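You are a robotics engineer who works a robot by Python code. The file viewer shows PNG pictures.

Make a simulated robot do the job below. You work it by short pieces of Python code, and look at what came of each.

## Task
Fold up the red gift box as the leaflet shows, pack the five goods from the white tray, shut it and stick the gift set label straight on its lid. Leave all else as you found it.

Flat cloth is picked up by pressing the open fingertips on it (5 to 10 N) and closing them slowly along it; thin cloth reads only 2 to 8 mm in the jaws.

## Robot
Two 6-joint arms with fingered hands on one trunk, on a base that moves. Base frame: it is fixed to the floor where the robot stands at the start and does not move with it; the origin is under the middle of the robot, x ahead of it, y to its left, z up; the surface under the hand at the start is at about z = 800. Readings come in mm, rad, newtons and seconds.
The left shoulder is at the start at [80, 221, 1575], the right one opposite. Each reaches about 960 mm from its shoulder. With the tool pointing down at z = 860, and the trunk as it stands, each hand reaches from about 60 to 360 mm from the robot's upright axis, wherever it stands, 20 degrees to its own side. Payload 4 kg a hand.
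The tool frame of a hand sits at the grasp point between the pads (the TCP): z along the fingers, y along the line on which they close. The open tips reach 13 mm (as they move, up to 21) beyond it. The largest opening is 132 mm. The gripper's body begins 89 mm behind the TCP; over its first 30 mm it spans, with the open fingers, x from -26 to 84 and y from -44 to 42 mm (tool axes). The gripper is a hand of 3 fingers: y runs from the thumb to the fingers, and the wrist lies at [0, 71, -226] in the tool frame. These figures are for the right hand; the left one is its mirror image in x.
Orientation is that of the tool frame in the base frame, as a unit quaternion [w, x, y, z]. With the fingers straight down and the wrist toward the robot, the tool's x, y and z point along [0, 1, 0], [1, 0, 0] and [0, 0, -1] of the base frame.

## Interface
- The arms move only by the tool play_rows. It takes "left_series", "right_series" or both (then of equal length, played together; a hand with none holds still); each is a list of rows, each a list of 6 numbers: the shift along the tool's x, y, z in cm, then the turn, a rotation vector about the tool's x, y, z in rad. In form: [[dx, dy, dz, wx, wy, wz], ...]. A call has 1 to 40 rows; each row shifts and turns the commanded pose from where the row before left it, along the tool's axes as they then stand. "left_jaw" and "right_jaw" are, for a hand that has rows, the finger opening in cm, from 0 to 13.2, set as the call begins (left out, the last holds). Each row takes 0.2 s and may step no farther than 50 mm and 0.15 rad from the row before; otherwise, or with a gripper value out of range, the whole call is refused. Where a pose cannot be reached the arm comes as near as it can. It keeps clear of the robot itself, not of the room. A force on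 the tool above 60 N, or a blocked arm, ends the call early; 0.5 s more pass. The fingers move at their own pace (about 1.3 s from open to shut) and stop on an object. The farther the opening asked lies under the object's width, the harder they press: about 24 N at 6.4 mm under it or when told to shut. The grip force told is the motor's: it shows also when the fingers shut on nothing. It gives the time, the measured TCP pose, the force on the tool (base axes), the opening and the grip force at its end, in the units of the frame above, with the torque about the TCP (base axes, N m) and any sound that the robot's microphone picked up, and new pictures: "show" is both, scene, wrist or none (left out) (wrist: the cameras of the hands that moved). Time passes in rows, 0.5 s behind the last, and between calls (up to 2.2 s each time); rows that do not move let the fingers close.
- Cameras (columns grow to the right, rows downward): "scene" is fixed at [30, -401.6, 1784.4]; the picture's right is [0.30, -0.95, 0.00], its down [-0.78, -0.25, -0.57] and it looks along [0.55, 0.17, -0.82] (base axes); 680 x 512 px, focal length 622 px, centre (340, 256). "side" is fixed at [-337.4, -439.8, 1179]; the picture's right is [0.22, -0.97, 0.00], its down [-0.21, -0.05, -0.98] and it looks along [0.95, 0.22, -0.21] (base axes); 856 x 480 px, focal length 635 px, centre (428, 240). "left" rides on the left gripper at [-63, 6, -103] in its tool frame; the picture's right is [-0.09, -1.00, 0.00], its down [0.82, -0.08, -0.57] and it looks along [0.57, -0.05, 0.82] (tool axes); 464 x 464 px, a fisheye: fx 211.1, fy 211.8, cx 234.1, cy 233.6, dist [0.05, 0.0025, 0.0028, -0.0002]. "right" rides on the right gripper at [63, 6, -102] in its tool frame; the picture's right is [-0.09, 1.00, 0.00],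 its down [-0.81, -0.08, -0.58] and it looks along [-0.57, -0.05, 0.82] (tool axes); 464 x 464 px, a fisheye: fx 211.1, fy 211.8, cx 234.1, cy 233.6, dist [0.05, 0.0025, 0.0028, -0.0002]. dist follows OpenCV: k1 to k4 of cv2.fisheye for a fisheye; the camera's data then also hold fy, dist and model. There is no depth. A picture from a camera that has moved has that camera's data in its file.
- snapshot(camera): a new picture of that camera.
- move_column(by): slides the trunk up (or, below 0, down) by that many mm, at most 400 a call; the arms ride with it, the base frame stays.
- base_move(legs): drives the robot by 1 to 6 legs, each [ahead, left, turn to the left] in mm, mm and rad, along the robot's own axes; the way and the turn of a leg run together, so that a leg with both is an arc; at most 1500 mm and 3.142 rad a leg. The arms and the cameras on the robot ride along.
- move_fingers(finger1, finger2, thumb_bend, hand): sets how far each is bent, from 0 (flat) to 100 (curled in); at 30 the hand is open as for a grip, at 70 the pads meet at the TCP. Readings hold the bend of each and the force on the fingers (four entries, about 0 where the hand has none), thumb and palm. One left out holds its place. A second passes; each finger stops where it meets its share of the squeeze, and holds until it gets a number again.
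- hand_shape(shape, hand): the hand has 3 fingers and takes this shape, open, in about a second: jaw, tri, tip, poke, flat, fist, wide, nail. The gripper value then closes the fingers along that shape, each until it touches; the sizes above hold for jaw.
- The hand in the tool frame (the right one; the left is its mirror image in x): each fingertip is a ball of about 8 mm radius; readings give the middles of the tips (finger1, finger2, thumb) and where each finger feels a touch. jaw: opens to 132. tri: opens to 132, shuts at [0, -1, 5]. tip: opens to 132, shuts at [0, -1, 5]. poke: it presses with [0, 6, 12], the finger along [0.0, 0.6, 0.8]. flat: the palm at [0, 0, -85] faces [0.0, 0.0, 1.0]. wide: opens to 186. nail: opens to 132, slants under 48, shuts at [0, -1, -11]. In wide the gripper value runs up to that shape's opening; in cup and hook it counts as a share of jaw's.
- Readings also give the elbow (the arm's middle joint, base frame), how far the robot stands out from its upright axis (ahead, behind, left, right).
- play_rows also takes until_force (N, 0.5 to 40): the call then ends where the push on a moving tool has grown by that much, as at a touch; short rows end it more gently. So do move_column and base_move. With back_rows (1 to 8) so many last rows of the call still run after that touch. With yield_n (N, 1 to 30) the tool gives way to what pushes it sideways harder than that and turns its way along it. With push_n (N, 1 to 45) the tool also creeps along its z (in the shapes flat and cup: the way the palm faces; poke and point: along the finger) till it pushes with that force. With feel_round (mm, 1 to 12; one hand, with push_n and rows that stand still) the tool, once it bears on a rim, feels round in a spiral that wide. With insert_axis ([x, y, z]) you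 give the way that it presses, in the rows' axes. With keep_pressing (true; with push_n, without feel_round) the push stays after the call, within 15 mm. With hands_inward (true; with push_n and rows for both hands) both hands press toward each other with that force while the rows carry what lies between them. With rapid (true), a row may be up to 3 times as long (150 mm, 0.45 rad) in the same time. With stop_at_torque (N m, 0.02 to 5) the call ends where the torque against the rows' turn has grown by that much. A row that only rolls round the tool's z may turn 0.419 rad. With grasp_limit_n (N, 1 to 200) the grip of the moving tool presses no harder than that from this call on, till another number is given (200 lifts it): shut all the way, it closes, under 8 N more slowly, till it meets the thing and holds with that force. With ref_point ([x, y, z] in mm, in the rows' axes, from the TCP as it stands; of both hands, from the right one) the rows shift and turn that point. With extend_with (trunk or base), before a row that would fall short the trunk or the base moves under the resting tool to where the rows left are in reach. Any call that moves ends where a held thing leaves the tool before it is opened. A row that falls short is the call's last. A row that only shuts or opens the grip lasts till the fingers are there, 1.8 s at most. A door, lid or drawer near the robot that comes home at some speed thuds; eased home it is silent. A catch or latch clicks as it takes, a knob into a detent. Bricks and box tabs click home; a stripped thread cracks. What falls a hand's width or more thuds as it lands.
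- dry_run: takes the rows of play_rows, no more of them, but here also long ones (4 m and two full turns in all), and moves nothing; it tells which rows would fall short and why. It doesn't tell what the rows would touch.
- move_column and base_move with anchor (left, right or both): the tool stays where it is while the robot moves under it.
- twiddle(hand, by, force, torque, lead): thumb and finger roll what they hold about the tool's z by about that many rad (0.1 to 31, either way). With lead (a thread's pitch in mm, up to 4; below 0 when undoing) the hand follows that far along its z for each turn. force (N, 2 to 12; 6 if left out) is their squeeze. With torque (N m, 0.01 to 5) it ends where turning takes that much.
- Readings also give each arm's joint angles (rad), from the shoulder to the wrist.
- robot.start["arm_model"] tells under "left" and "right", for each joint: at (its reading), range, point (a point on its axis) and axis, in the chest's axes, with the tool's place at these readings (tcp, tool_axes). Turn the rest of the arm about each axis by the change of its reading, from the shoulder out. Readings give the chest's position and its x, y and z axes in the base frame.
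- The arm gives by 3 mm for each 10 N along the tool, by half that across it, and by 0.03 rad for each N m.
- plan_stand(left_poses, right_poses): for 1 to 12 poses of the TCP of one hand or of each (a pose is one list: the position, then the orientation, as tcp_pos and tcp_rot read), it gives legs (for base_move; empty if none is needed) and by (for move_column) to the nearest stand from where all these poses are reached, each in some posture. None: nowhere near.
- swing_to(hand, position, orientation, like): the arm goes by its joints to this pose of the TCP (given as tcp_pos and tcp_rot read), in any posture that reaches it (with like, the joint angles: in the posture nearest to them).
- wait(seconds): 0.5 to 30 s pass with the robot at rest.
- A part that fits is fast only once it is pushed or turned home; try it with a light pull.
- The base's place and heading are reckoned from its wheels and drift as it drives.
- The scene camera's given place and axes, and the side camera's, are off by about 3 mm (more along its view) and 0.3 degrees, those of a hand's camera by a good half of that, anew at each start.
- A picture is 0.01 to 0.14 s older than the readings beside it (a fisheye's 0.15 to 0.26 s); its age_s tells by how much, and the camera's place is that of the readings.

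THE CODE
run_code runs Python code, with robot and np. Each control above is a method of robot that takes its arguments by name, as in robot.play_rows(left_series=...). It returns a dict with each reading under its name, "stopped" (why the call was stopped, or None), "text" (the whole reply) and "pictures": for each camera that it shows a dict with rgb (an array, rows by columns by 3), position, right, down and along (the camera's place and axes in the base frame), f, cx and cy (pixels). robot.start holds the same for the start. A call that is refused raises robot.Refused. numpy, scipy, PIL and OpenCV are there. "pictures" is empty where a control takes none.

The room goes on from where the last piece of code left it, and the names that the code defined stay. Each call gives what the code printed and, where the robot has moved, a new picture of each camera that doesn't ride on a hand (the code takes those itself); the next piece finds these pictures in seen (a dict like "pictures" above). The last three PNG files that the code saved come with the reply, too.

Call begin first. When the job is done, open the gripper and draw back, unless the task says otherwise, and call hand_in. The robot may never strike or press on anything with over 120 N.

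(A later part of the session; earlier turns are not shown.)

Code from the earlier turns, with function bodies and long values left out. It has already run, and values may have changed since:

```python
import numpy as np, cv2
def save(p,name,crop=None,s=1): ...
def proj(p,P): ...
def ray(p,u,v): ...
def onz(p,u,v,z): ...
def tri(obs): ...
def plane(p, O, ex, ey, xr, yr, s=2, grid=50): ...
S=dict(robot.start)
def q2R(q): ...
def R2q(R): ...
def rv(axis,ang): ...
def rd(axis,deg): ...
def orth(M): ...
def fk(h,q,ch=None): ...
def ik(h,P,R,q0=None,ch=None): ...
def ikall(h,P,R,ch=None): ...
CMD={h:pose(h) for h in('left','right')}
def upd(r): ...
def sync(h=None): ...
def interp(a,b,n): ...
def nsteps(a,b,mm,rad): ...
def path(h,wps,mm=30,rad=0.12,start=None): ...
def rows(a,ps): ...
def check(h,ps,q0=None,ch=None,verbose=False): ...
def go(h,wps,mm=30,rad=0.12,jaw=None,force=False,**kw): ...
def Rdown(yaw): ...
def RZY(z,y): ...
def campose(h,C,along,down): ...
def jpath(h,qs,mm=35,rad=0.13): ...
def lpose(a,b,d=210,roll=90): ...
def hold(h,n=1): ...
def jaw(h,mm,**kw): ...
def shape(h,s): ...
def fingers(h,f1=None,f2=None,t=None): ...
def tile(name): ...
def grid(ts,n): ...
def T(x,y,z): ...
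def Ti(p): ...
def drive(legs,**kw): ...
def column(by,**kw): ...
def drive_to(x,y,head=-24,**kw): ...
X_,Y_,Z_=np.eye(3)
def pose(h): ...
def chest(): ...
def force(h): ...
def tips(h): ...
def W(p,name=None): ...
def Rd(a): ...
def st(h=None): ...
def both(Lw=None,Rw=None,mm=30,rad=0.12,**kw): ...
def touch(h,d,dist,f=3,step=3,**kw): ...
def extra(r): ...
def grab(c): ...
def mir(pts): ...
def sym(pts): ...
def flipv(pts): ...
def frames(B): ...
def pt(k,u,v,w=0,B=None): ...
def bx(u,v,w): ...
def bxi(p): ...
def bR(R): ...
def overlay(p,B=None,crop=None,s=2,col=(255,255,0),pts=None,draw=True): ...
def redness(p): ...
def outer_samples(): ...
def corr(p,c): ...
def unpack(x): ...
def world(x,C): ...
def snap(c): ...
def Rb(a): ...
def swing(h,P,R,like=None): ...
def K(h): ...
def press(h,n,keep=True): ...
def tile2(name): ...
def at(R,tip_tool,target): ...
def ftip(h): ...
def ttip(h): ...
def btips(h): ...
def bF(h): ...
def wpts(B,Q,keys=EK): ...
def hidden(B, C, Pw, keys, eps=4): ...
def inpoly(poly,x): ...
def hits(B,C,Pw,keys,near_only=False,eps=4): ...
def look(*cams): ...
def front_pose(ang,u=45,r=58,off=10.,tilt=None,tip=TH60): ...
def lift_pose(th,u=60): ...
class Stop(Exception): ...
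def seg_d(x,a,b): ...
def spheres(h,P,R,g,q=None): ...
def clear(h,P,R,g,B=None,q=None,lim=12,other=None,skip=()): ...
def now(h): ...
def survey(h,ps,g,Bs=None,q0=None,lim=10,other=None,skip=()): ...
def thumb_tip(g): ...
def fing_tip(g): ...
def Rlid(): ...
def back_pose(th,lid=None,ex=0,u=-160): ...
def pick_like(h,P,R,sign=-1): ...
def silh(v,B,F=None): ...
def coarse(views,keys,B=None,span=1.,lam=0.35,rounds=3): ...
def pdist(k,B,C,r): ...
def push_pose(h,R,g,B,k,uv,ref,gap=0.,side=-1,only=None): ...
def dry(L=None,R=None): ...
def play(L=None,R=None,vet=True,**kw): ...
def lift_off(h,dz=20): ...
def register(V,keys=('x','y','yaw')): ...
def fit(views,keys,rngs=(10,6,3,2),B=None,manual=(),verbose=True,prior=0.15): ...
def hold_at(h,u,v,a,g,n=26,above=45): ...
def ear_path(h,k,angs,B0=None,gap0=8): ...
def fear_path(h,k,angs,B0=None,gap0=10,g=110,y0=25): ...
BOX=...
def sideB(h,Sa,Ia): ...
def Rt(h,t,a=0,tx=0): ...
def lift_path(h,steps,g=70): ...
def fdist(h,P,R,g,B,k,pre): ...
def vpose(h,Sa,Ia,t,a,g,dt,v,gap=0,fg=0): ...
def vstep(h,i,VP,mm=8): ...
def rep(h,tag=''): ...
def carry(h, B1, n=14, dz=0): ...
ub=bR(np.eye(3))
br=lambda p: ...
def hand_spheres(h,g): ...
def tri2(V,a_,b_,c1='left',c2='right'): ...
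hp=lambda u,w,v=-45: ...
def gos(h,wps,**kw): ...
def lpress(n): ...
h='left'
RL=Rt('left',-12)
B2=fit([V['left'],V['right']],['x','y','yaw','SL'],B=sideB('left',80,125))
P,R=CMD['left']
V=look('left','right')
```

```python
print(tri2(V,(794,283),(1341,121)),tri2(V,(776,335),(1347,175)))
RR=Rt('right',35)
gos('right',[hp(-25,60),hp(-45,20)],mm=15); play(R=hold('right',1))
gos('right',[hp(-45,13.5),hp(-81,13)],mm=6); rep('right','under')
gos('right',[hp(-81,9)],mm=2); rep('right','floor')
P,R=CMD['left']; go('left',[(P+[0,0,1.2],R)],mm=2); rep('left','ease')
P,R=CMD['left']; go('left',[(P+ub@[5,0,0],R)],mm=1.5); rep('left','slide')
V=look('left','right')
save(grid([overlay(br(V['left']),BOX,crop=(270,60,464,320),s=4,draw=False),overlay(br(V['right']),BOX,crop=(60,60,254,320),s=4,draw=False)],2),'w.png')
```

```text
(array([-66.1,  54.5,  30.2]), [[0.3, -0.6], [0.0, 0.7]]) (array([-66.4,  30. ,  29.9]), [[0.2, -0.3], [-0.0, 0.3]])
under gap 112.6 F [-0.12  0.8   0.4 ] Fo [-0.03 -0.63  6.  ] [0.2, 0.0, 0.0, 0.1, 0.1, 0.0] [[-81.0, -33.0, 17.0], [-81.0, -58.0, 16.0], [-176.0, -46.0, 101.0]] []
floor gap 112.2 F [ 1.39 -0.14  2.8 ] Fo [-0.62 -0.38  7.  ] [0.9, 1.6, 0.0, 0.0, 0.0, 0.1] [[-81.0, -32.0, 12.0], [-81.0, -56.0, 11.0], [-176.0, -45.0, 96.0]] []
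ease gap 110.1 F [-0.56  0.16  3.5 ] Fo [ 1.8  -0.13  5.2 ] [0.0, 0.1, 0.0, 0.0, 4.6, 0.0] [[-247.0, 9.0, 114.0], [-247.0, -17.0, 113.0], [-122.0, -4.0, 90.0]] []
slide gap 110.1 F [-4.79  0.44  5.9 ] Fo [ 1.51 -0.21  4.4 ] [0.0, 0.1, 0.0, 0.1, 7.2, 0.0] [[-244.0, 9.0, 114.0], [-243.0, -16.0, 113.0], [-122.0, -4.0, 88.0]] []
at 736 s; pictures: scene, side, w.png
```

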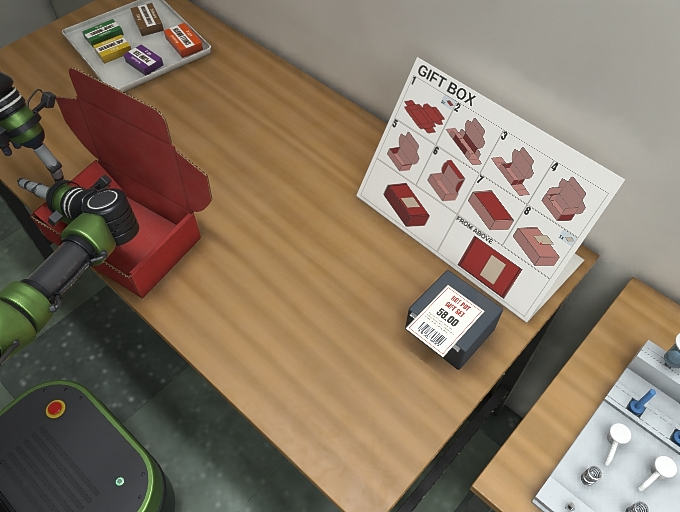

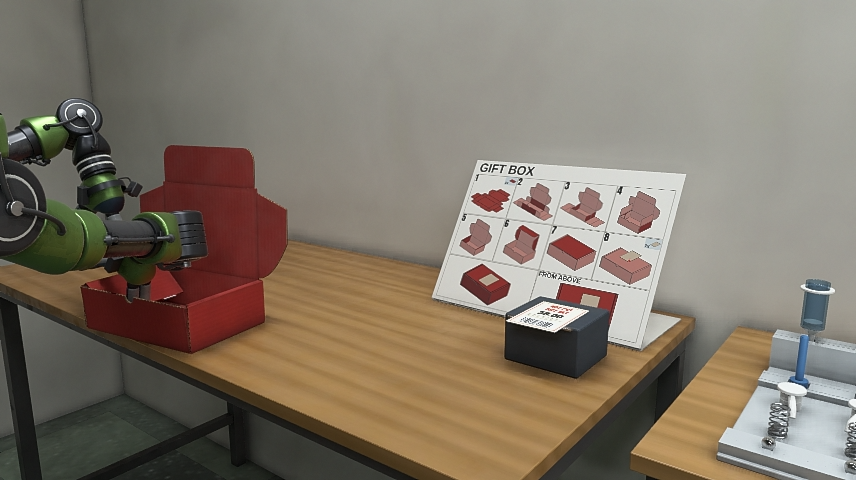

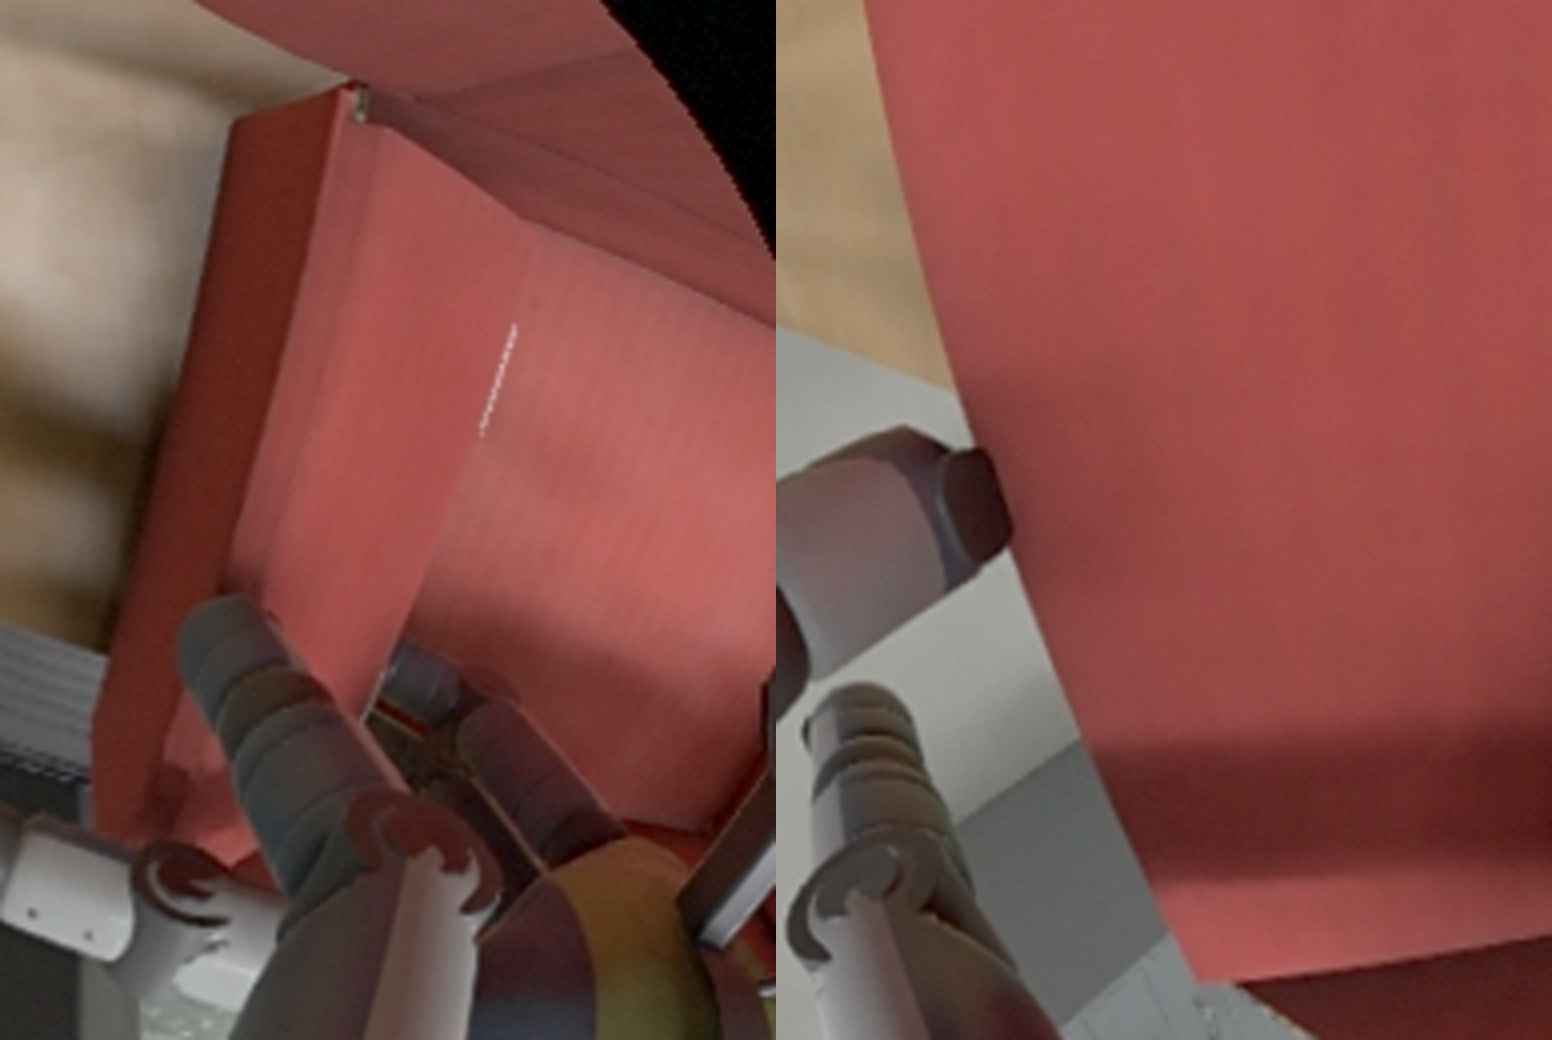

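```python
gos('right',[hp(-81,7)],mm=2); rep('right','floor')
P,R=CMD['left']; gos('left',[(P+ub@[-7,0,0],R),(P+ub@[-10,0,10],R)],mm=2); play(L=hold('left',2)); sync('left'); rep('left','off')
V=look()
B2=fit(V.values(),['x','y','yaw','SL'],B=sideB('left',82,130))
save(grid([overlay(br(V['left']),B2,crop=(270,60,464,320),s=4),overlay(br(V['right']),B2,crop=(30,0,224,260),s=4)],2),'w.png')
```

```text
floor gap 110.2 F [1.52 0.52 4.6 ] Fo [-4.73 -0.16  6.4 ] [2.3, 2.0, 0.0, 0.0, 0.0, 0.1] [[-84.0, -32.0, 10.0], [-82.0, -55.0, 10.0], [-177.0, -44.0, 94.0]] []
  >> stopped in row 10 (right hand): the held thing left the tool; the commanded pose is now the measured one []
off gap 110.3 F [-0.4   0.31  0.  ] Fo [-0.21 -0.37  1.7 ] [0.0, 0.0, 0.1, 0.0, 0.0, 0.0] [[-253.0, 9.0, 126.0], [-252.0, -16.0, 125.0], [-128.0, -4.0, 100.0]] []
fit {'x': (-439.4, 0.3), 'y': (450.1, 0.2), 'yaw': (8.3, 0.1), 'SL': (74.3, 0.4)} n [236, 196, 11, 8]
at 742 s; pictures: scene, side, w.png
```

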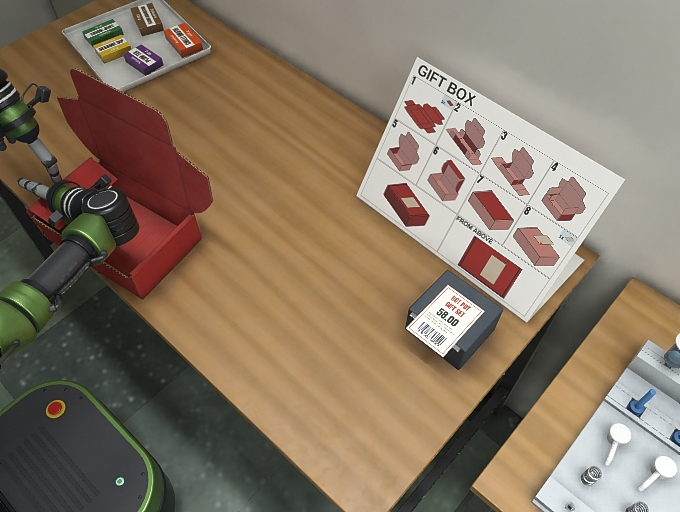

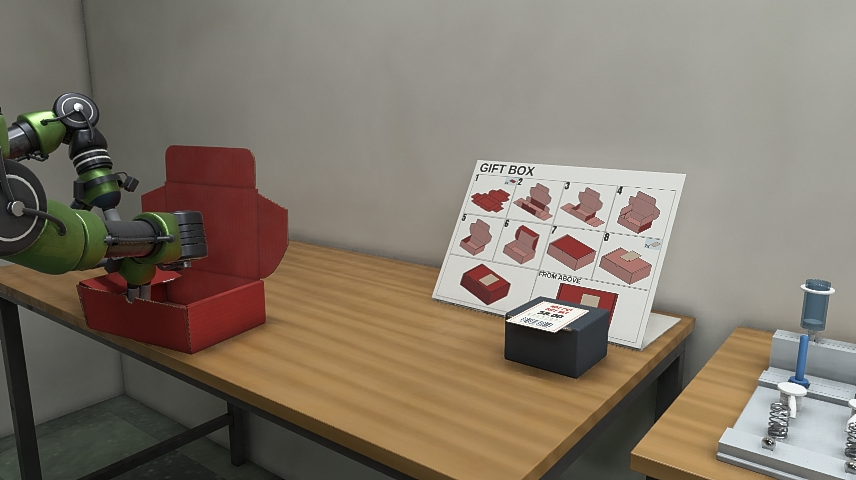

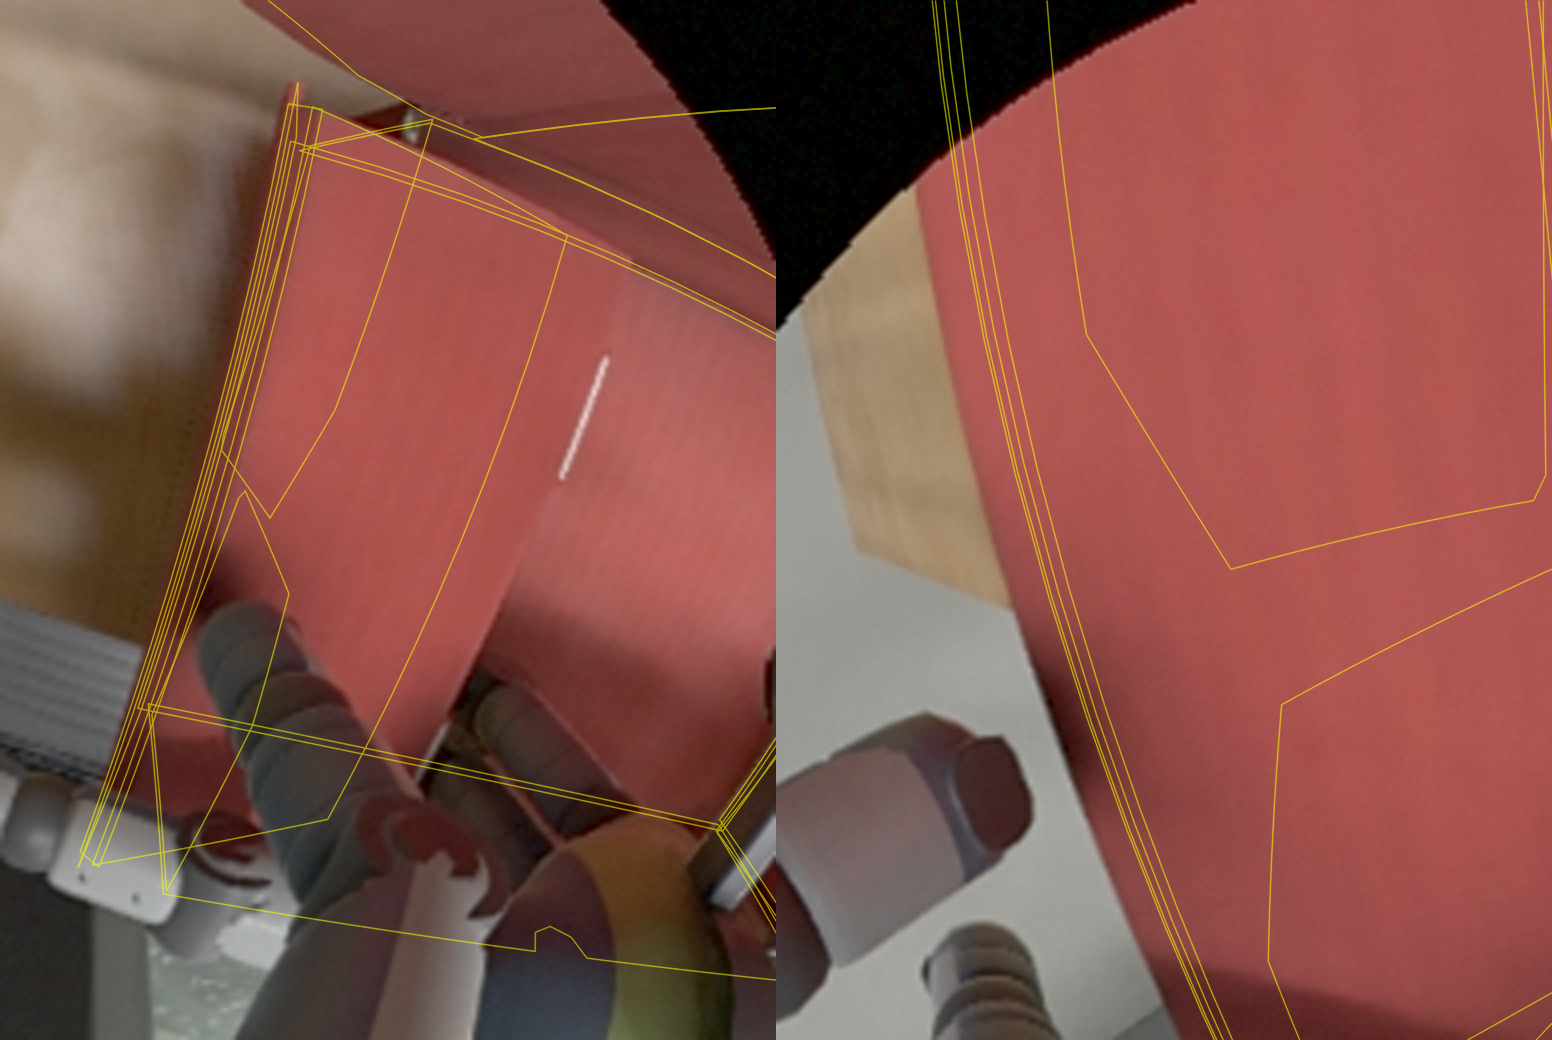

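```python
BOX.update(x=-441.5,y=450.1,yaw=8.3); ub=bR(np.eye(3))
def fpress(h,n,k=3.0):
    for i in range(4):
        f=bF(h)[2]
        if abs(f-n)<max(1.2,0.12*n): break
        P,R=CMD[h]; gos(h,[(P+[0,0,-np.clip((n-f)/k,-5,5)],R)],mm=2)
    print(h,'press',bF(h),btips(h).round(1).tolist())
fpress('right',10,2)
gos('left',[at(RL,thumb_tip(110),bx(-141,-4,97))],mm=5); play(L=hold('left',1))
touch('left',-Z_,14,3,step=2); sync(); rep('left','touch')
fpress('right',10,2); fpress('left',6)
P,R=CMD['left']
for du in (8,16,21,25):
    gos('left',[(P+ub@[du,0,0.3],R)],mm=2); rep('left',du)
V=look('left','right')
save(grid([overlay(br(V['left']),sideB('left',90,140),crop=(270,60,464,320),s=4),overlay(br(V['right']),BOX,crop=(60,60,254,320),s=4,draw=False)],2),'w.png')
```

```text
>> stopped in row 3 (right hand): the held thing left the tool; the commanded pose is now the measured one []
right press [ 0.2  -1.09  9.1 ] [[-91.1, -32.9, 11.6], [-89.8, -57.3, 11.0], [-180.4, -46.5, 93.9]]
  >> stopped in row 6 (left hand): the force on the tool changed by as much as was asked; the commanded pose now lies on the row's line, as far along as the tool got []
touch gap 110.0 F [-0.18  0.26  0.7 ] Fo [-2.    0.48  6.7 ] [0.0, 0.0, 0.0, 0.0, 0.0, 0.0] [[-266.0, 8.0, 116.0], [-266.0, -18.0, 115.0], [-141.0, -3.0, 90.0]] []
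right press [-4.25 -1.51  9.7 ] [[-90.0, -32.3, 9.8], [-90.5, -56.2, 10.6], [-183.2, -45.6, 92.3]]
left press [-1.34 -0.79  5.3 ] [[-266.1, 6.9, 114.5], [-265.4, -18.7, 113.5], [-140.8, -4.4, 89.6]]
8 gap 111.0 F [-0.64  0.44  4.  ] Fo [-4.11 -1.26 12.4 ] [0.0, 0.1, 0.1, 0.1, 3.3, 0.1] [[-258.0, 7.0, 115.0], [-257.0, -18.0, 114.0], [-132.0, -4.0, 90.0]] []
16 gap 109.0 F [0.29 0.81 2.1 ] Fo [-3.72 -1.56 13.2 ] [0.0, 0.0, 0.0, 0.0, 2.5, 0.0] [[-250.0, 7.0, 114.0], [-249.0, -18.0, 113.0], [-125.0, -4.0, 90.0]] []
21 gap 110.5 F [-0.86  0.48  3.8 ] Fo [-4.66 -1.52 12.1 ] [0.0, 0.0, 0.0, 0.0, 2.6, 0.0] [[-245.0, 8.0, 114.0], [-245.0, -18.0, 113.0], [-120.0, -4.0, 88.0]] []
25 gap 110.0 F [-0.34  0.11  2.3 ] Fo [-4.59 -1.4  13.1 ] [0.1, 0.0, 0.1, 0.1, 2.5, 0.0] [[-244.0, 7.0, 114.0], [-243.0, -18.0, 113.0], [-120.0, -5.0, 88.0]] []
at 757 s; pictures: scene, side, w.png
```

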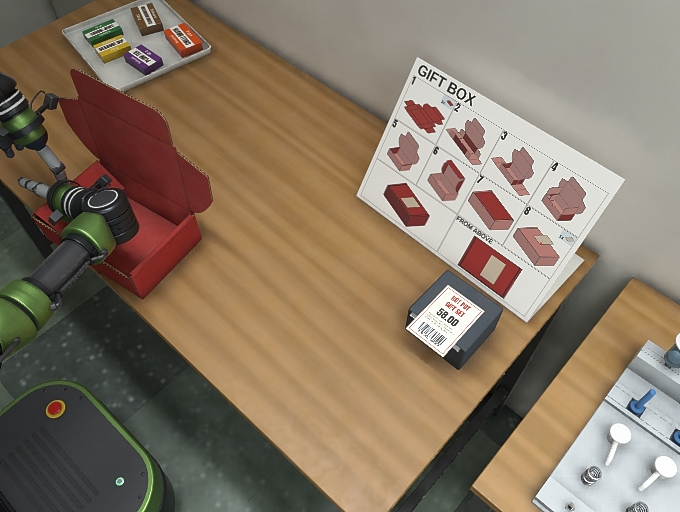

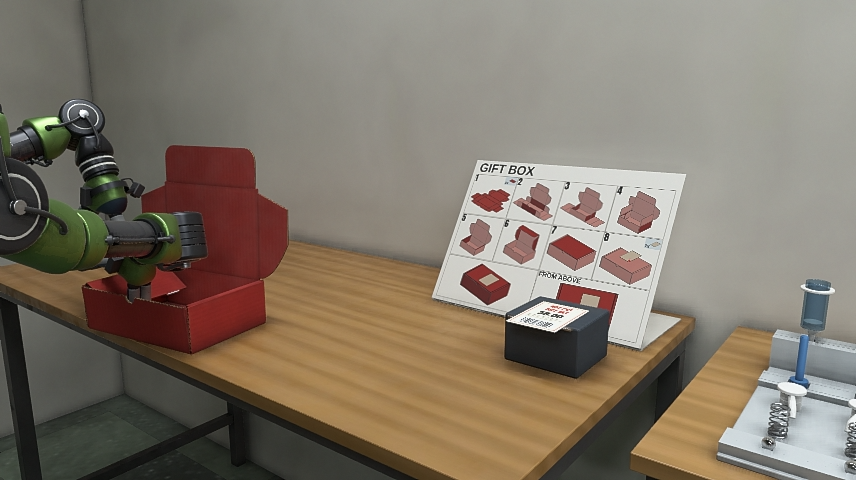

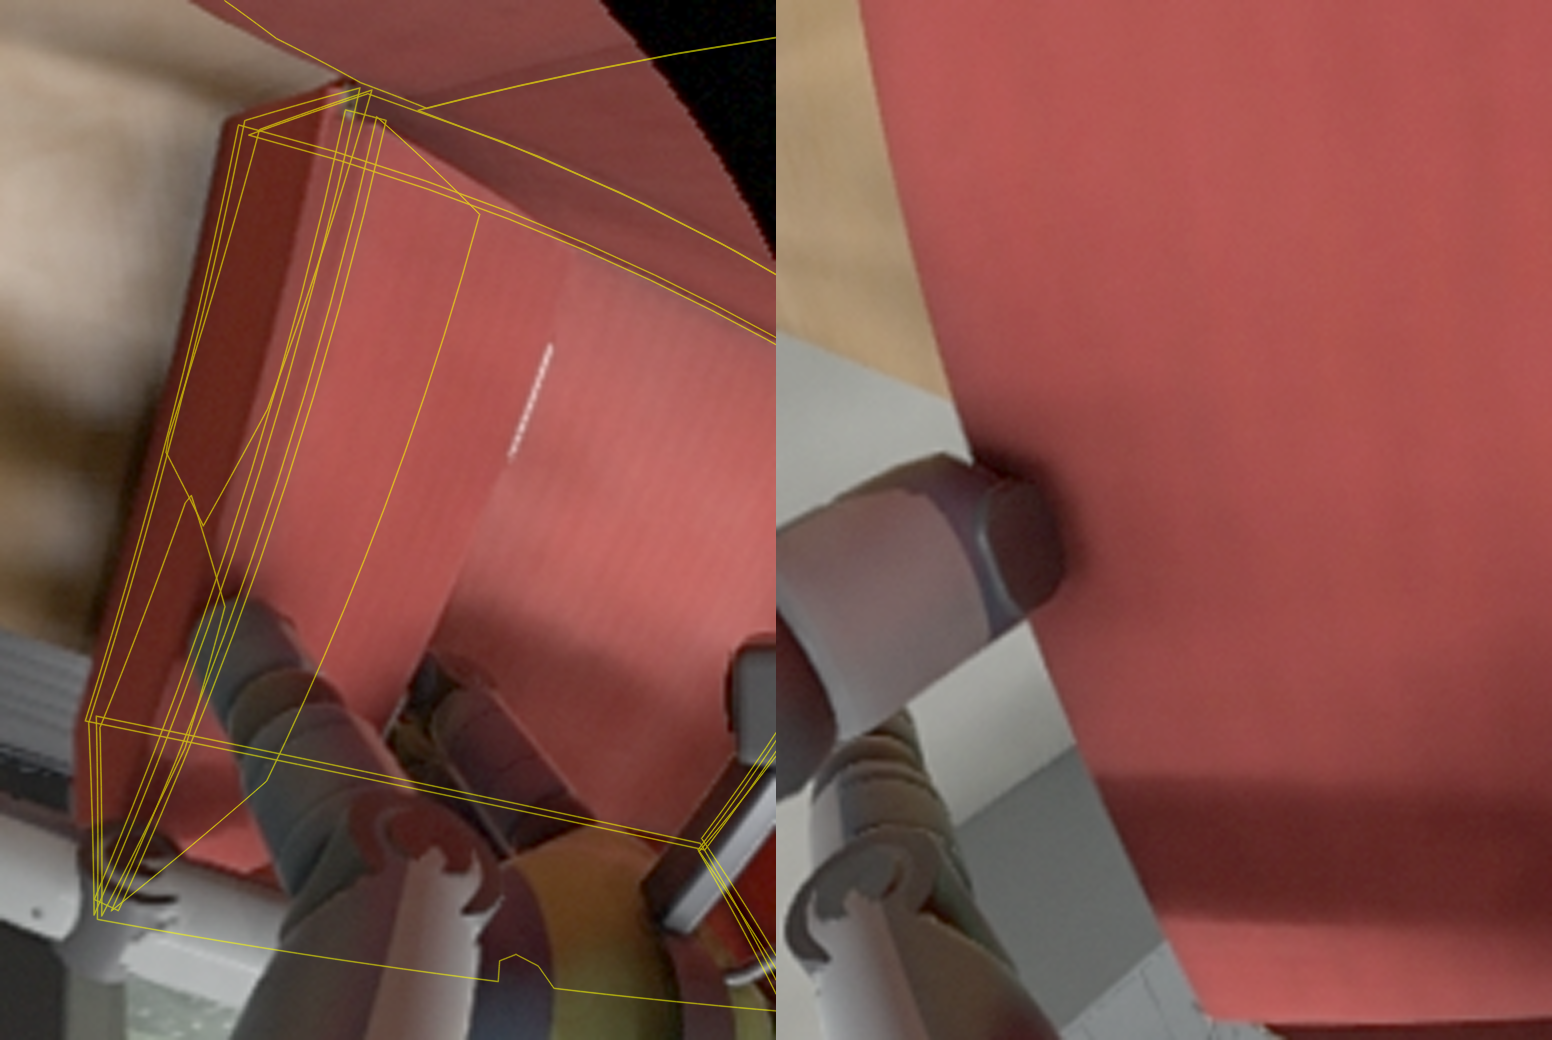

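```python
fpress('left',6)
gos('right',[hp(-88,16)],mm=3); play(R=hold('right',1)); sync('right')
gos('right',[hp(-74,24)],mm=3); rep('right','prop')
ims=[]
for n in (12,22,32):
    fpress('left',n,3.3); print('   R',S['right_finger forces'],btips('right')[0])
V=look('left','right')
save(grid([overlay(br(V['left']),sideB('left',90,140),crop=(270,60,464,320),s=4,draw=False),overlay(br(V['right']),BOX,crop=(60,60,254,320),s=4,draw=False)],2),'w.png')
save(overlay(br(snap('side')),BOX,crop=(60,240,200,350),s=8,draw=False),'o.png')
```

```text
left press [ 0.15 -0.17  2.1 ] [[-241.9, 6.5, 109.3], [-241.2, -19.1, 108.3], [-117.1, -4.7, 83.1]]
  >> stopped in row 4 (right hand): the held thing left the tool; the commanded pose is now the measured one []
prop gap 111.9 F [ 0.37 -0.94 -0.4 ] Fo [ 0.47 -0.18  1.  ] [0.0, 0.1, 0.0, 0.0, 0.0, 0.1] [[-74.0, -34.0, 25.0], [-74.0, -57.0, 25.0], [-169.0, -46.0, 109.0]] []
left press [-1.85 -1.56 11.3 ] [[-242.0, 8.3, 105.2], [-241.4, -17.3, 104.2], [-117.1, -4.4, 82.9]]
   R [0.0, 0.0, 0.0, 0.0, 0.1, 0.1] [-73.82 -33.9   24.99]
left press [-2.27 -0.43 19.6 ] [[-239.0, 7.5, 102.2], [-238.3, -18.1, 101.0], [-113.6, -4.8, 81.8]]
   R [0.0, 0.1, 0.0, 0.1, 0.0, 0.1] [-73.88 -33.9   25.05]
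left press [-3.4  -2.31 28.5 ] [[-240.3, 8.3, 100.1], [-239.7, -17.3, 98.9], [-114.7, -4.5, 81.6]]
   R [0.1, 0.0, 0.0, 0.0, 0.0, 0.0] [-73.15 -33.9   25.75]
at 769 s; pictures: scene, side, w.png, o.png
```

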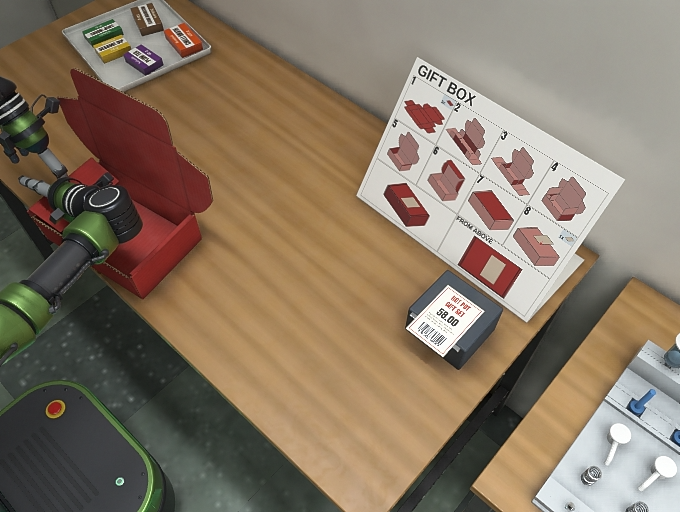

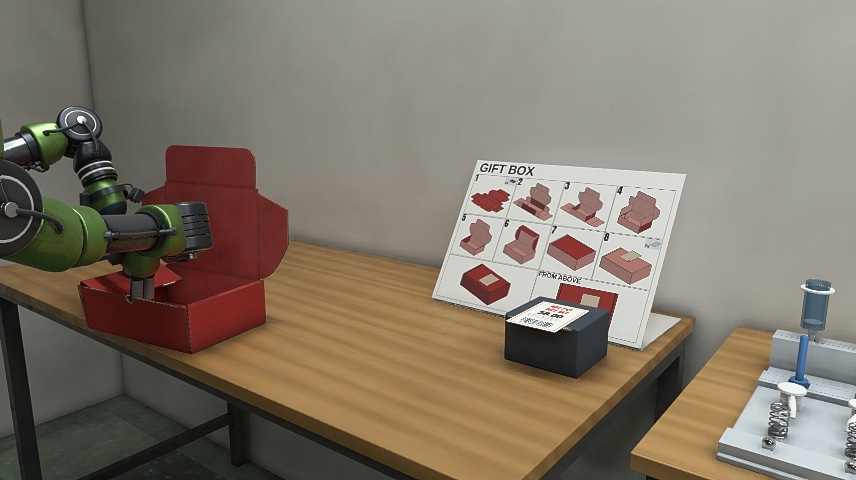

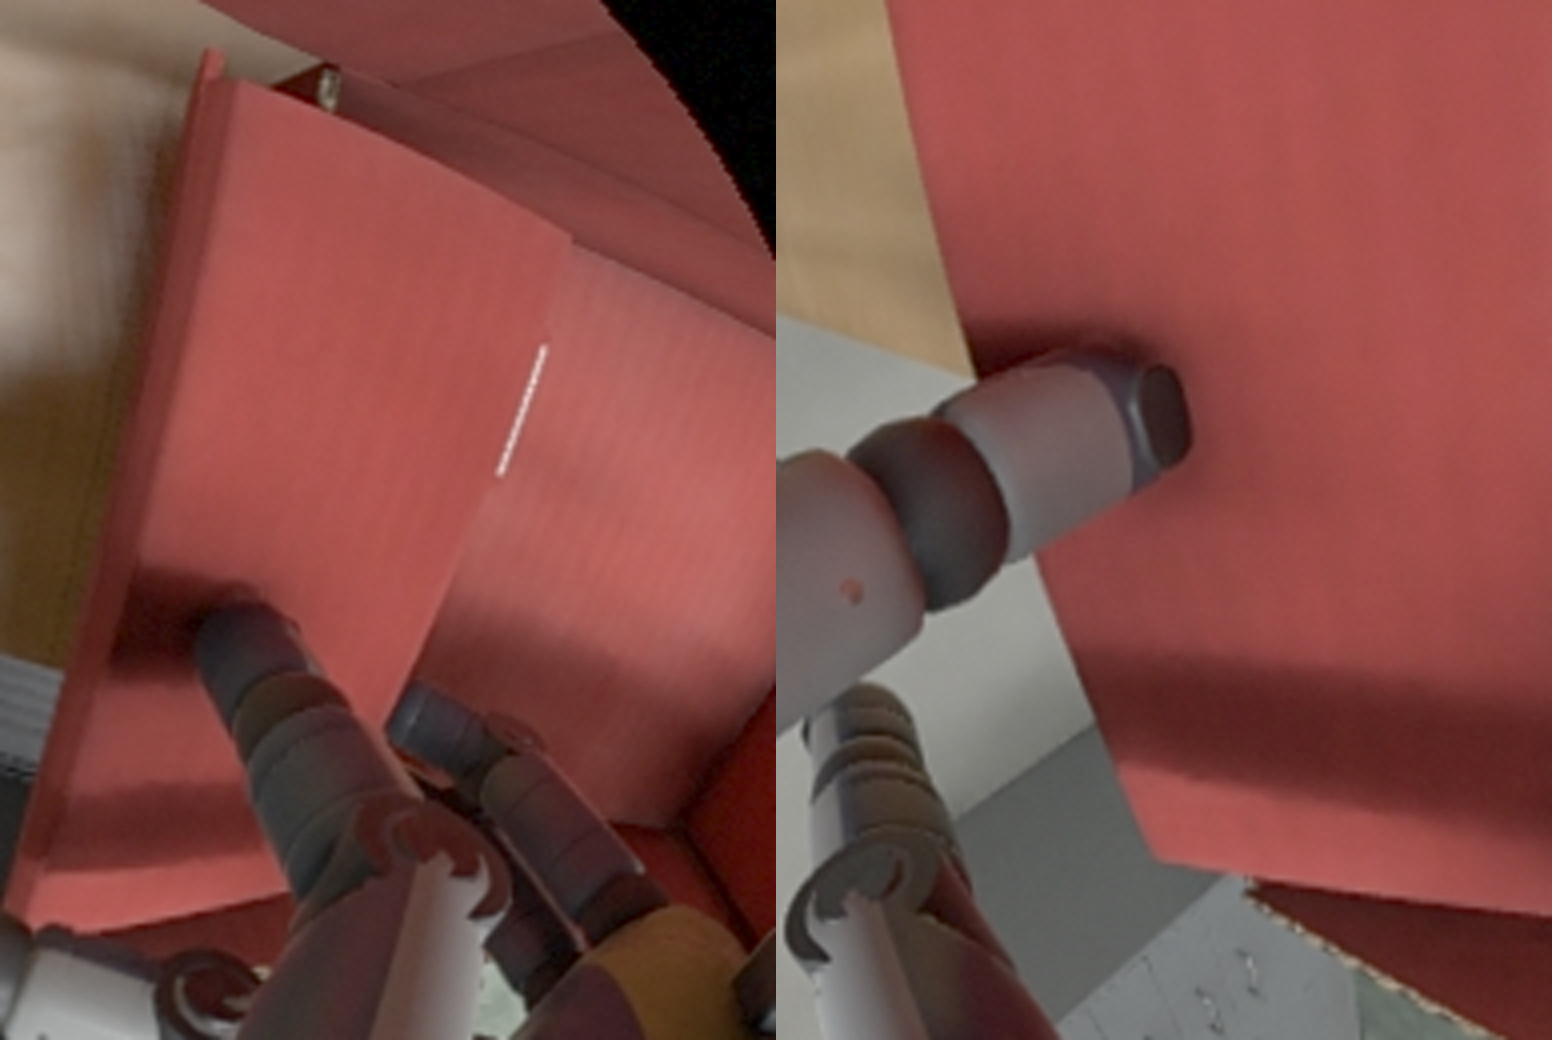

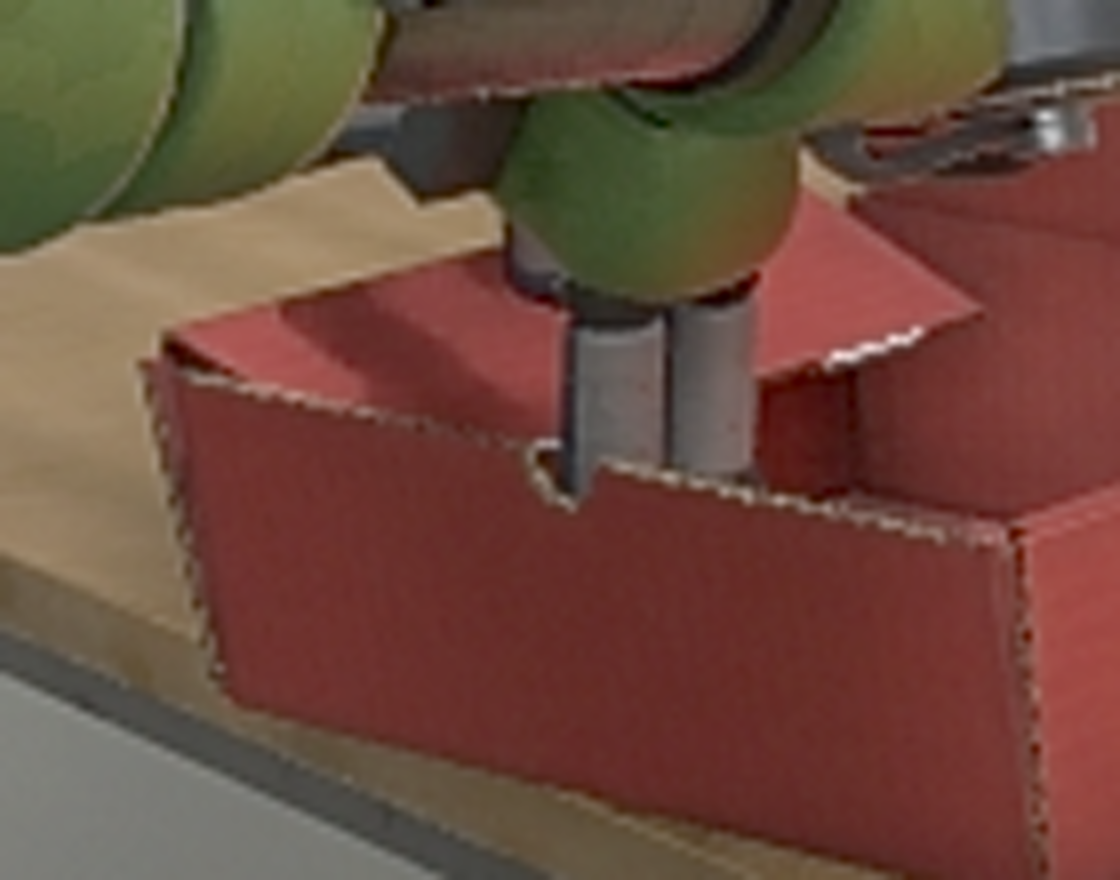

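```python
P,R=CMD['left']; gos('left',[(P+[0,0,35],R)],mm=4); play(L=hold('left',1)); sync('left')
gos('right',[hp(-60,22),hp(-20,30)],mm=10)
gos('right',[hp(25,70),(bx(35,-35,105),Rt('right',15))],mm=20)
gos('right',[(bx(40,-27,90),Rb(0))],jaw=40)
play(R=hold('right',3)); sync('right')
hold_at('right',40,-25,0,40,n=25)
gos('left',[(bx(-175,-12,130),Rt('left',25))],jaw=66)
V=look()
a,b=register(V)
B2=fit(V.values(),['x','y','yaw','SL'],B=sideB('left',78,125))
Bf=sideB('left',90,180)
PL=(bx(-124,-9,25),Rt('left',27)); qL=ik('left',*PL)[0]
print(clear('left',*PL,19,Bf,qL,lim=10))
RR=Rt('right',-10); PR=at(RR,thumb_tip(110),bx(-121,-48,90))
survey('right',[at(RR,thumb_tip(110),bx(-60,-48,120)),PR],110,[Bf]*2,other=spheres('left',*PL,19,qL),lim=14)
d=dry(L=path('left',[PL],20),R=path('right',[(bx(40,-35,110),None),PR],20)); print([v for k,v in d.items() if 'short' in k])
save(grid([overlay(br(V['left']),B2,s=2),overlay(br(V['right']),B2,s=2)],2),'w.png')
```

```text
>> stopped in row 6 (right hand): the force on the tool changed by as much as was asked; the commanded pose now lies on the row's line, as far along as the tool got []
right holds [ 40.75 -24.65  15.4 ] [ 4.69 -1.17 21.4 ]
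fit {'x': (-447.1, 0.4), 'y': (451.2, 0.3), 'yaw': (8.8, 0.1)} n [99, 19]
fit {'x': (-439.2, 0.3), 'y': (450.1, 0.2), 'yaw': (8.5, 0.1)} n [194, 174]
fit {'x': (-439.9, 0.3), 'y': (450.6, 0.2), 'yaw': (8.4, 0.1), 'SL': (70.4, 0.5)} n [257, 214, 63, 31]
{'fa3-base': 7.6, 'fb3-base': 7.6, 'fa3-FL': 7.9, 't2-FL': 4.2, 'fb3-BL': 0.5, 'fa3-SL': 2.8, 'fb3-SL': 2.8, 't1-SL': 7.7, 't2-SL': 9.8, 't1-TL': 3.4, 't2-TL': 8.5, 'fa3-IL': 8.8, 'fb3-IL': 8.8, 't1-IL': 3.5, 't2-IL': 3.8, 'fa2-table': 5.4, 'fa3-table': 4.6, 'fb2-table': 5.4, 'fb3-table': 4.6}
0 [  2. -48. 135.] e0 m0.27 [-0.5  0.   1.9  0.5 -1.7  2.1] {}
1 [-59. -48. 105.] e0 m0.42 [-0.6  0.1  1.8  0.5 -1.6  2.1] {'t2-FL': 7.4, 't2-SL': 5.3, 't2-TL': 3.5, 't2-IL': 5.0, 't1-other': -2.7, 't2-other': -1.7}
[]
at 785 s; pictures: scene, side, w.png
```

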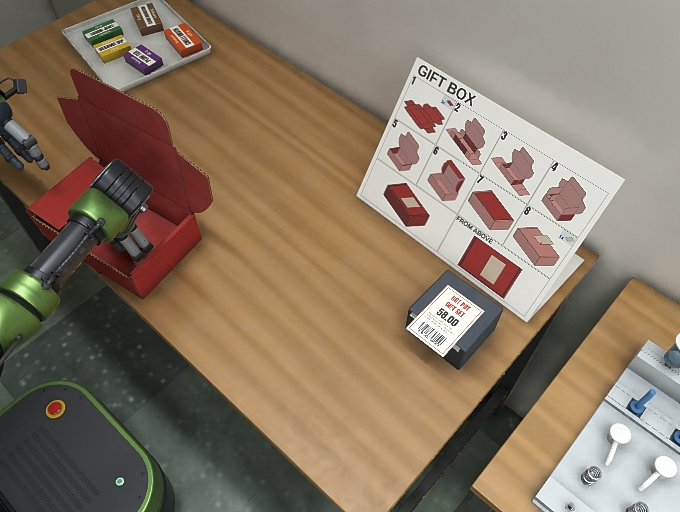

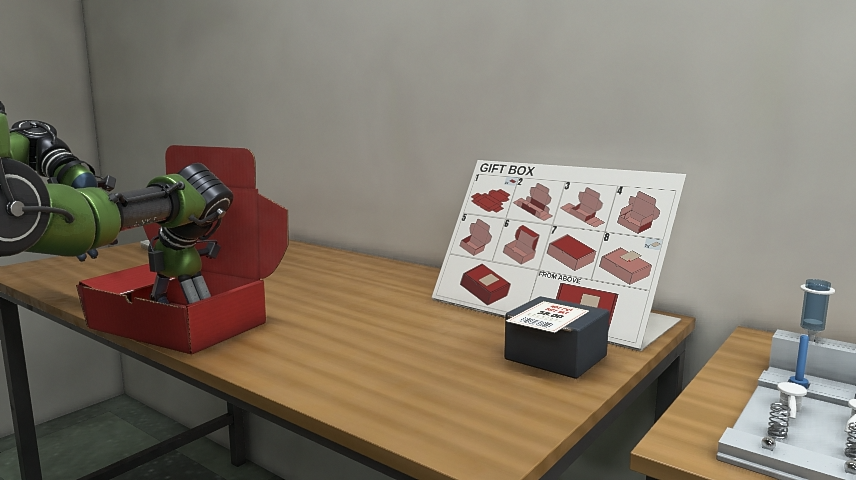

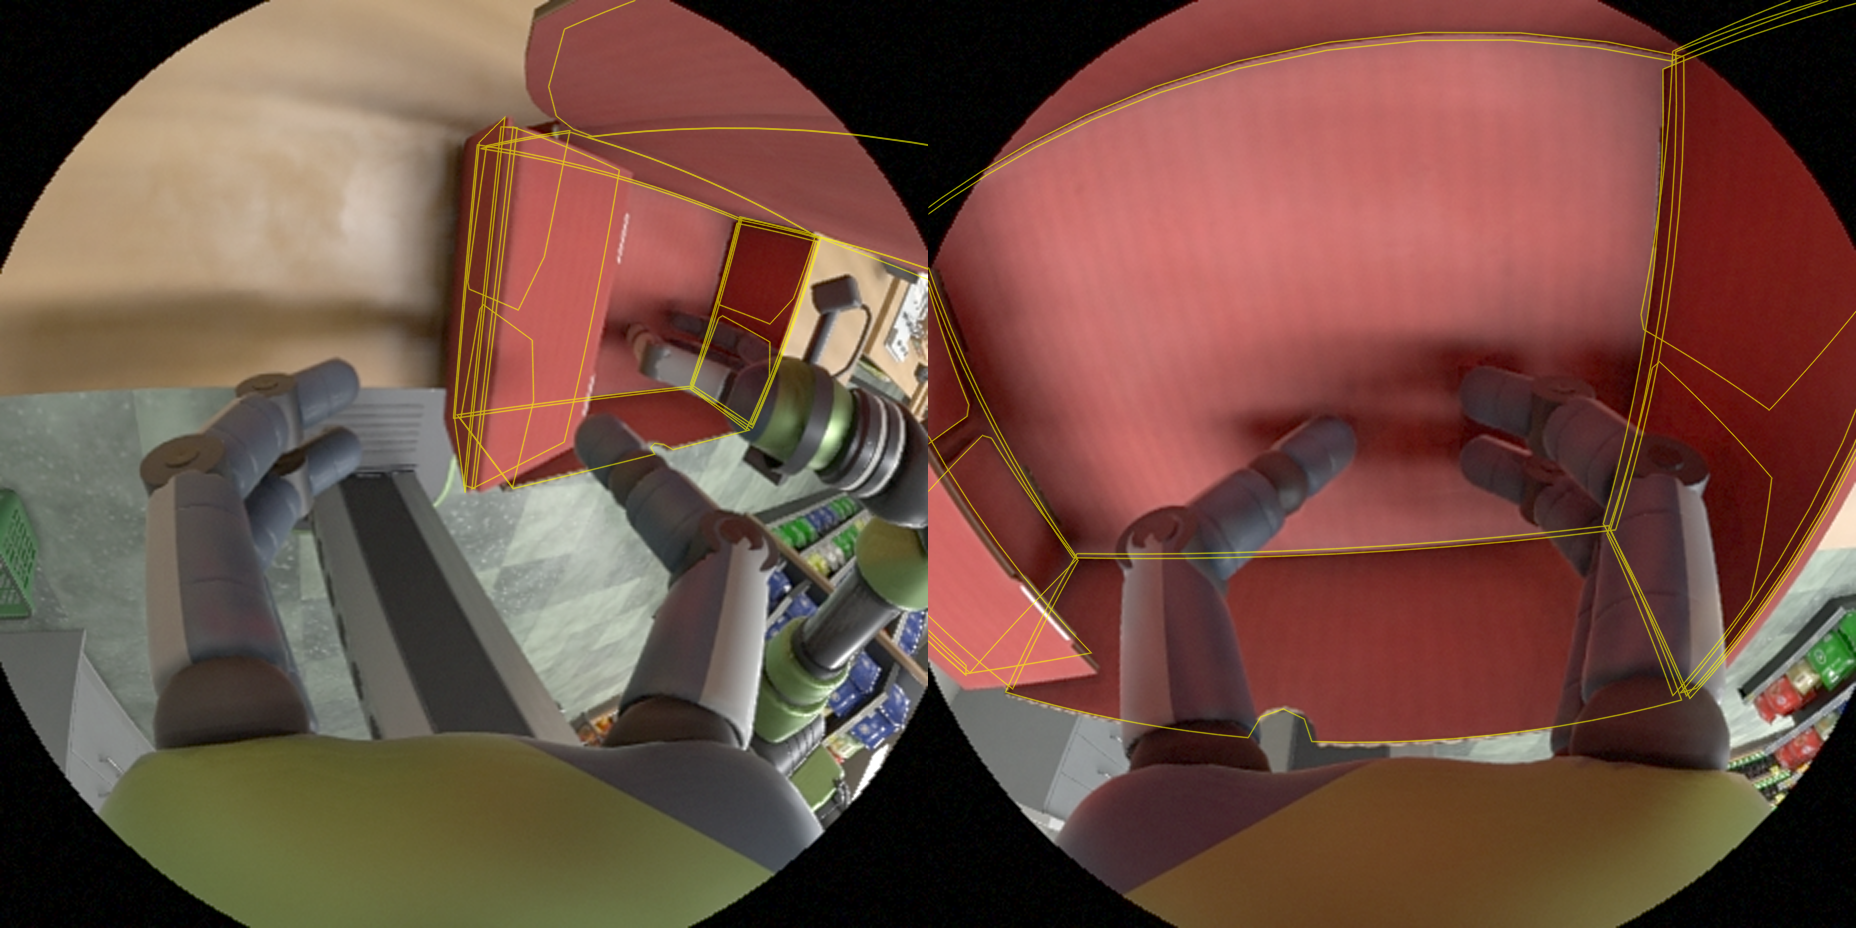

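```python
BOX.update(x=-442.5,y=450.7,yaw=8.5); ub=bR(np.eye(3))
VS=[(72,118,34,0,None,48,-8,22,12),(73,118,34,0,None,48,-8,10,0),(90,118,30,0,None,48,-8,10,0),(90,135,22,0,None,50,-8,0,0),(90,150,16,0,None,52,-8,0,0),(90,165,16,0,None,50,-8,0,0)]
VP=[vpose('left',*a) for a in VS]
for (P,R),g,B in VP: print(round(g,1),bxi(P).round(0),bxi(P+R@thumb_tip(g)).round(0),bxi(P+R@fing_tip(g)).round(0),clear('left',P,R,g,B,lim=6,other=now('right')))
PL=(bx(-122,-7,27),Rt('left',21)); qL=ik('left',*PL)[0]
print(clear('left',*PL,19,Bf,qL,lim=12))
PR=at(RR,thumb_tip(110),bx(-121,-52,90))
survey('right',[PR],110,[Bf],other=spheres('left',*PL,19,qL),lim=14)
d=dry(L=path('left',[PL],20),R=path('right',[(bx(40,-35,110),None),PR],20)); print([v for k,v in d.items() if 'short' in k])
go('left',[(VP[0][0][0]+[0,0,45],VP[0][0][1]),VP[0][0]],mm=15,jaw=VP[0][1]); vstep.g={'left':VP[0][1]}
for i in range(1,6): vstep('left',i,VP,mm=5)
go('left',[PL],mm=2,jaw=17); rep('left','pinch')
V=look('left','right')
a=plane(br(V['right']),bx(0,0,3),ub[:,0],ub[:,1],(-140,-60),(-95,95),s=5,grid=20)
save(grid([overlay(br(V['left']),BOX,s=2,draw=False),overlay(br(V['right']),BOX,s=2,draw=False)],2),'w.png'); save(a,'a.png')
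```

```text
70.3 [-131.   -8.   79.] [-92.  -8. 101.] [-164.   -8.   51.] {}
52.3 [-124.   -8.   72.] [-92.  -8.  88.] [-149.   -8.   49.] {'fa3-SL': 0.0, 'fb3-SL': -0.0}
59.8 [-104.   -8.   59.] [-68.  -8.  75.] [-134.   -8.   36.] {'fa3-FL': 5.2, 'fb3-BL': -2.3, 'fa3-SL': -0.0, 'fb3-SL': -0.0}
44.9 [-108.   -8.   43.] [-77.  -8.  51.] [-134.   -8.   27.] {'fa3-FL': 5.2, 'fb3-BL': -2.4, 'fa3-SL': -0.0, 'fb3-SL': -0.0, 't2-IL': 0.0}
34.8 [-111.   -8.   35.] [-85.  -8.  38.] [-134.   -8.   23.] {'fa3-FL': 5.2, 'fb3-BL': -2.4, 'fa3-SL': 0.0, 'fb3-SL': 0.0, 't2-IL': 0.0}
22.4 [-117.   -8.   30.] [-97.  -8.  32.] [-135.   -8.   20.] {'fa3-FL': 5.2, 'fb3-BL': -2.4, 'fa3-SL': 0.0, 'fb3-SL': 0.0, 't2-IL': -0.0}
{'fa3-base': 10.0, 'fb3-base': 10.1, 'fa3-FL': 8.1, 'fb3-FL': 11.2, 't2-FL': 5.7, 'fb3-BL': 0.6, 'cam-LL': 5.4, 'fa3-SL': 2.9, 'fb3-SL': 3.0, 't2-SL': 11.3, 't1-TL': 9.5, 'fa3-IL': 8.9, 'fb3-IL': 9.0, 't1-IL': 9.1, 't2-IL': 5.3, 'fa2-table': 10.4, 'fa3-table': 8.1, 'fb2-table': 10.4, 'fb3-table': 8.1}
0 [-59. -52. 105.] e0 m0.42 [-0.6  0.1  1.8  0.5 -1.6  2.1] {'t2-FL': 7.5, 't2-SL': 5.2, 't2-TL': 3.5, 't2-IL': 5.1, 't1-other': -6.1, 't2-other': -5.1}
[]
1 g 52.3 50.5 [0.54 0.67 0.3 ] [ 4.53 -2.48 23.2 ] [0.0, 0.0, 0.0, 0.0, 0.0, 0.1] [[-150.0, 3.0, 48.0], [-149.0, -20.0, 48.0], [-94.0, -9.0, 86.0]]
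2 g 59.8 60.3 [-2.44 -0.57  0.5 ] [ 4.7 -1.6 23.9] [0.7, 1.0, 0.0, 0.1, 0.0, 0.0] [[-137.0, 3.0, 34.0], [-138.0, -22.0, 33.0], [-70.0, -10.0, 73.0]]
3 g 44.9 33.6 [-6.1  -0.45  2.1 ] [ 4.74 -1.38 23.8 ] [2.9, 3.6, 0.1, 0.0, 1.0, 0.1] [[-132.0, 3.0, 29.0], [-132.0, -21.0, 29.0], [-95.0, -8.0, 48.0]]
4 g 34.8 31.7 [0.27 0.9  1.4 ] [ 3.73 -0.73 25.  ] [0.5, 0.5, 0.0, 0.1, 1.0, 0.1] [[-136.0, 5.0, 22.0], [-135.0, -19.0, 21.0], [-93.0, -8.0, 36.0]]
5 g 22.4 18.5 [-3.48  0.59  2.8 ] [ 5.21 -1.57 25.5 ] [3.8, 3.5, 0.1, 0.0, 3.6, 0.1] [[-135.0, 3.0, 22.0], [-135.0, -20.0, 22.0], [-112.0, -8.0, 31.0]]
pinch gap 14.4 F [0.81 0.43 2.8 ] Fo [ 2.87 -1.38 24.7 ] [1.0, 1.2, 0.1, 0.0, 3.6, 0.0] [[-134.0, 3.0, 20.0], [-134.0, -20.0, 19.0], [-112.0, -9.0, 29.0]] []
at 794 s; pictures: scene, side, w.png, a.png
```

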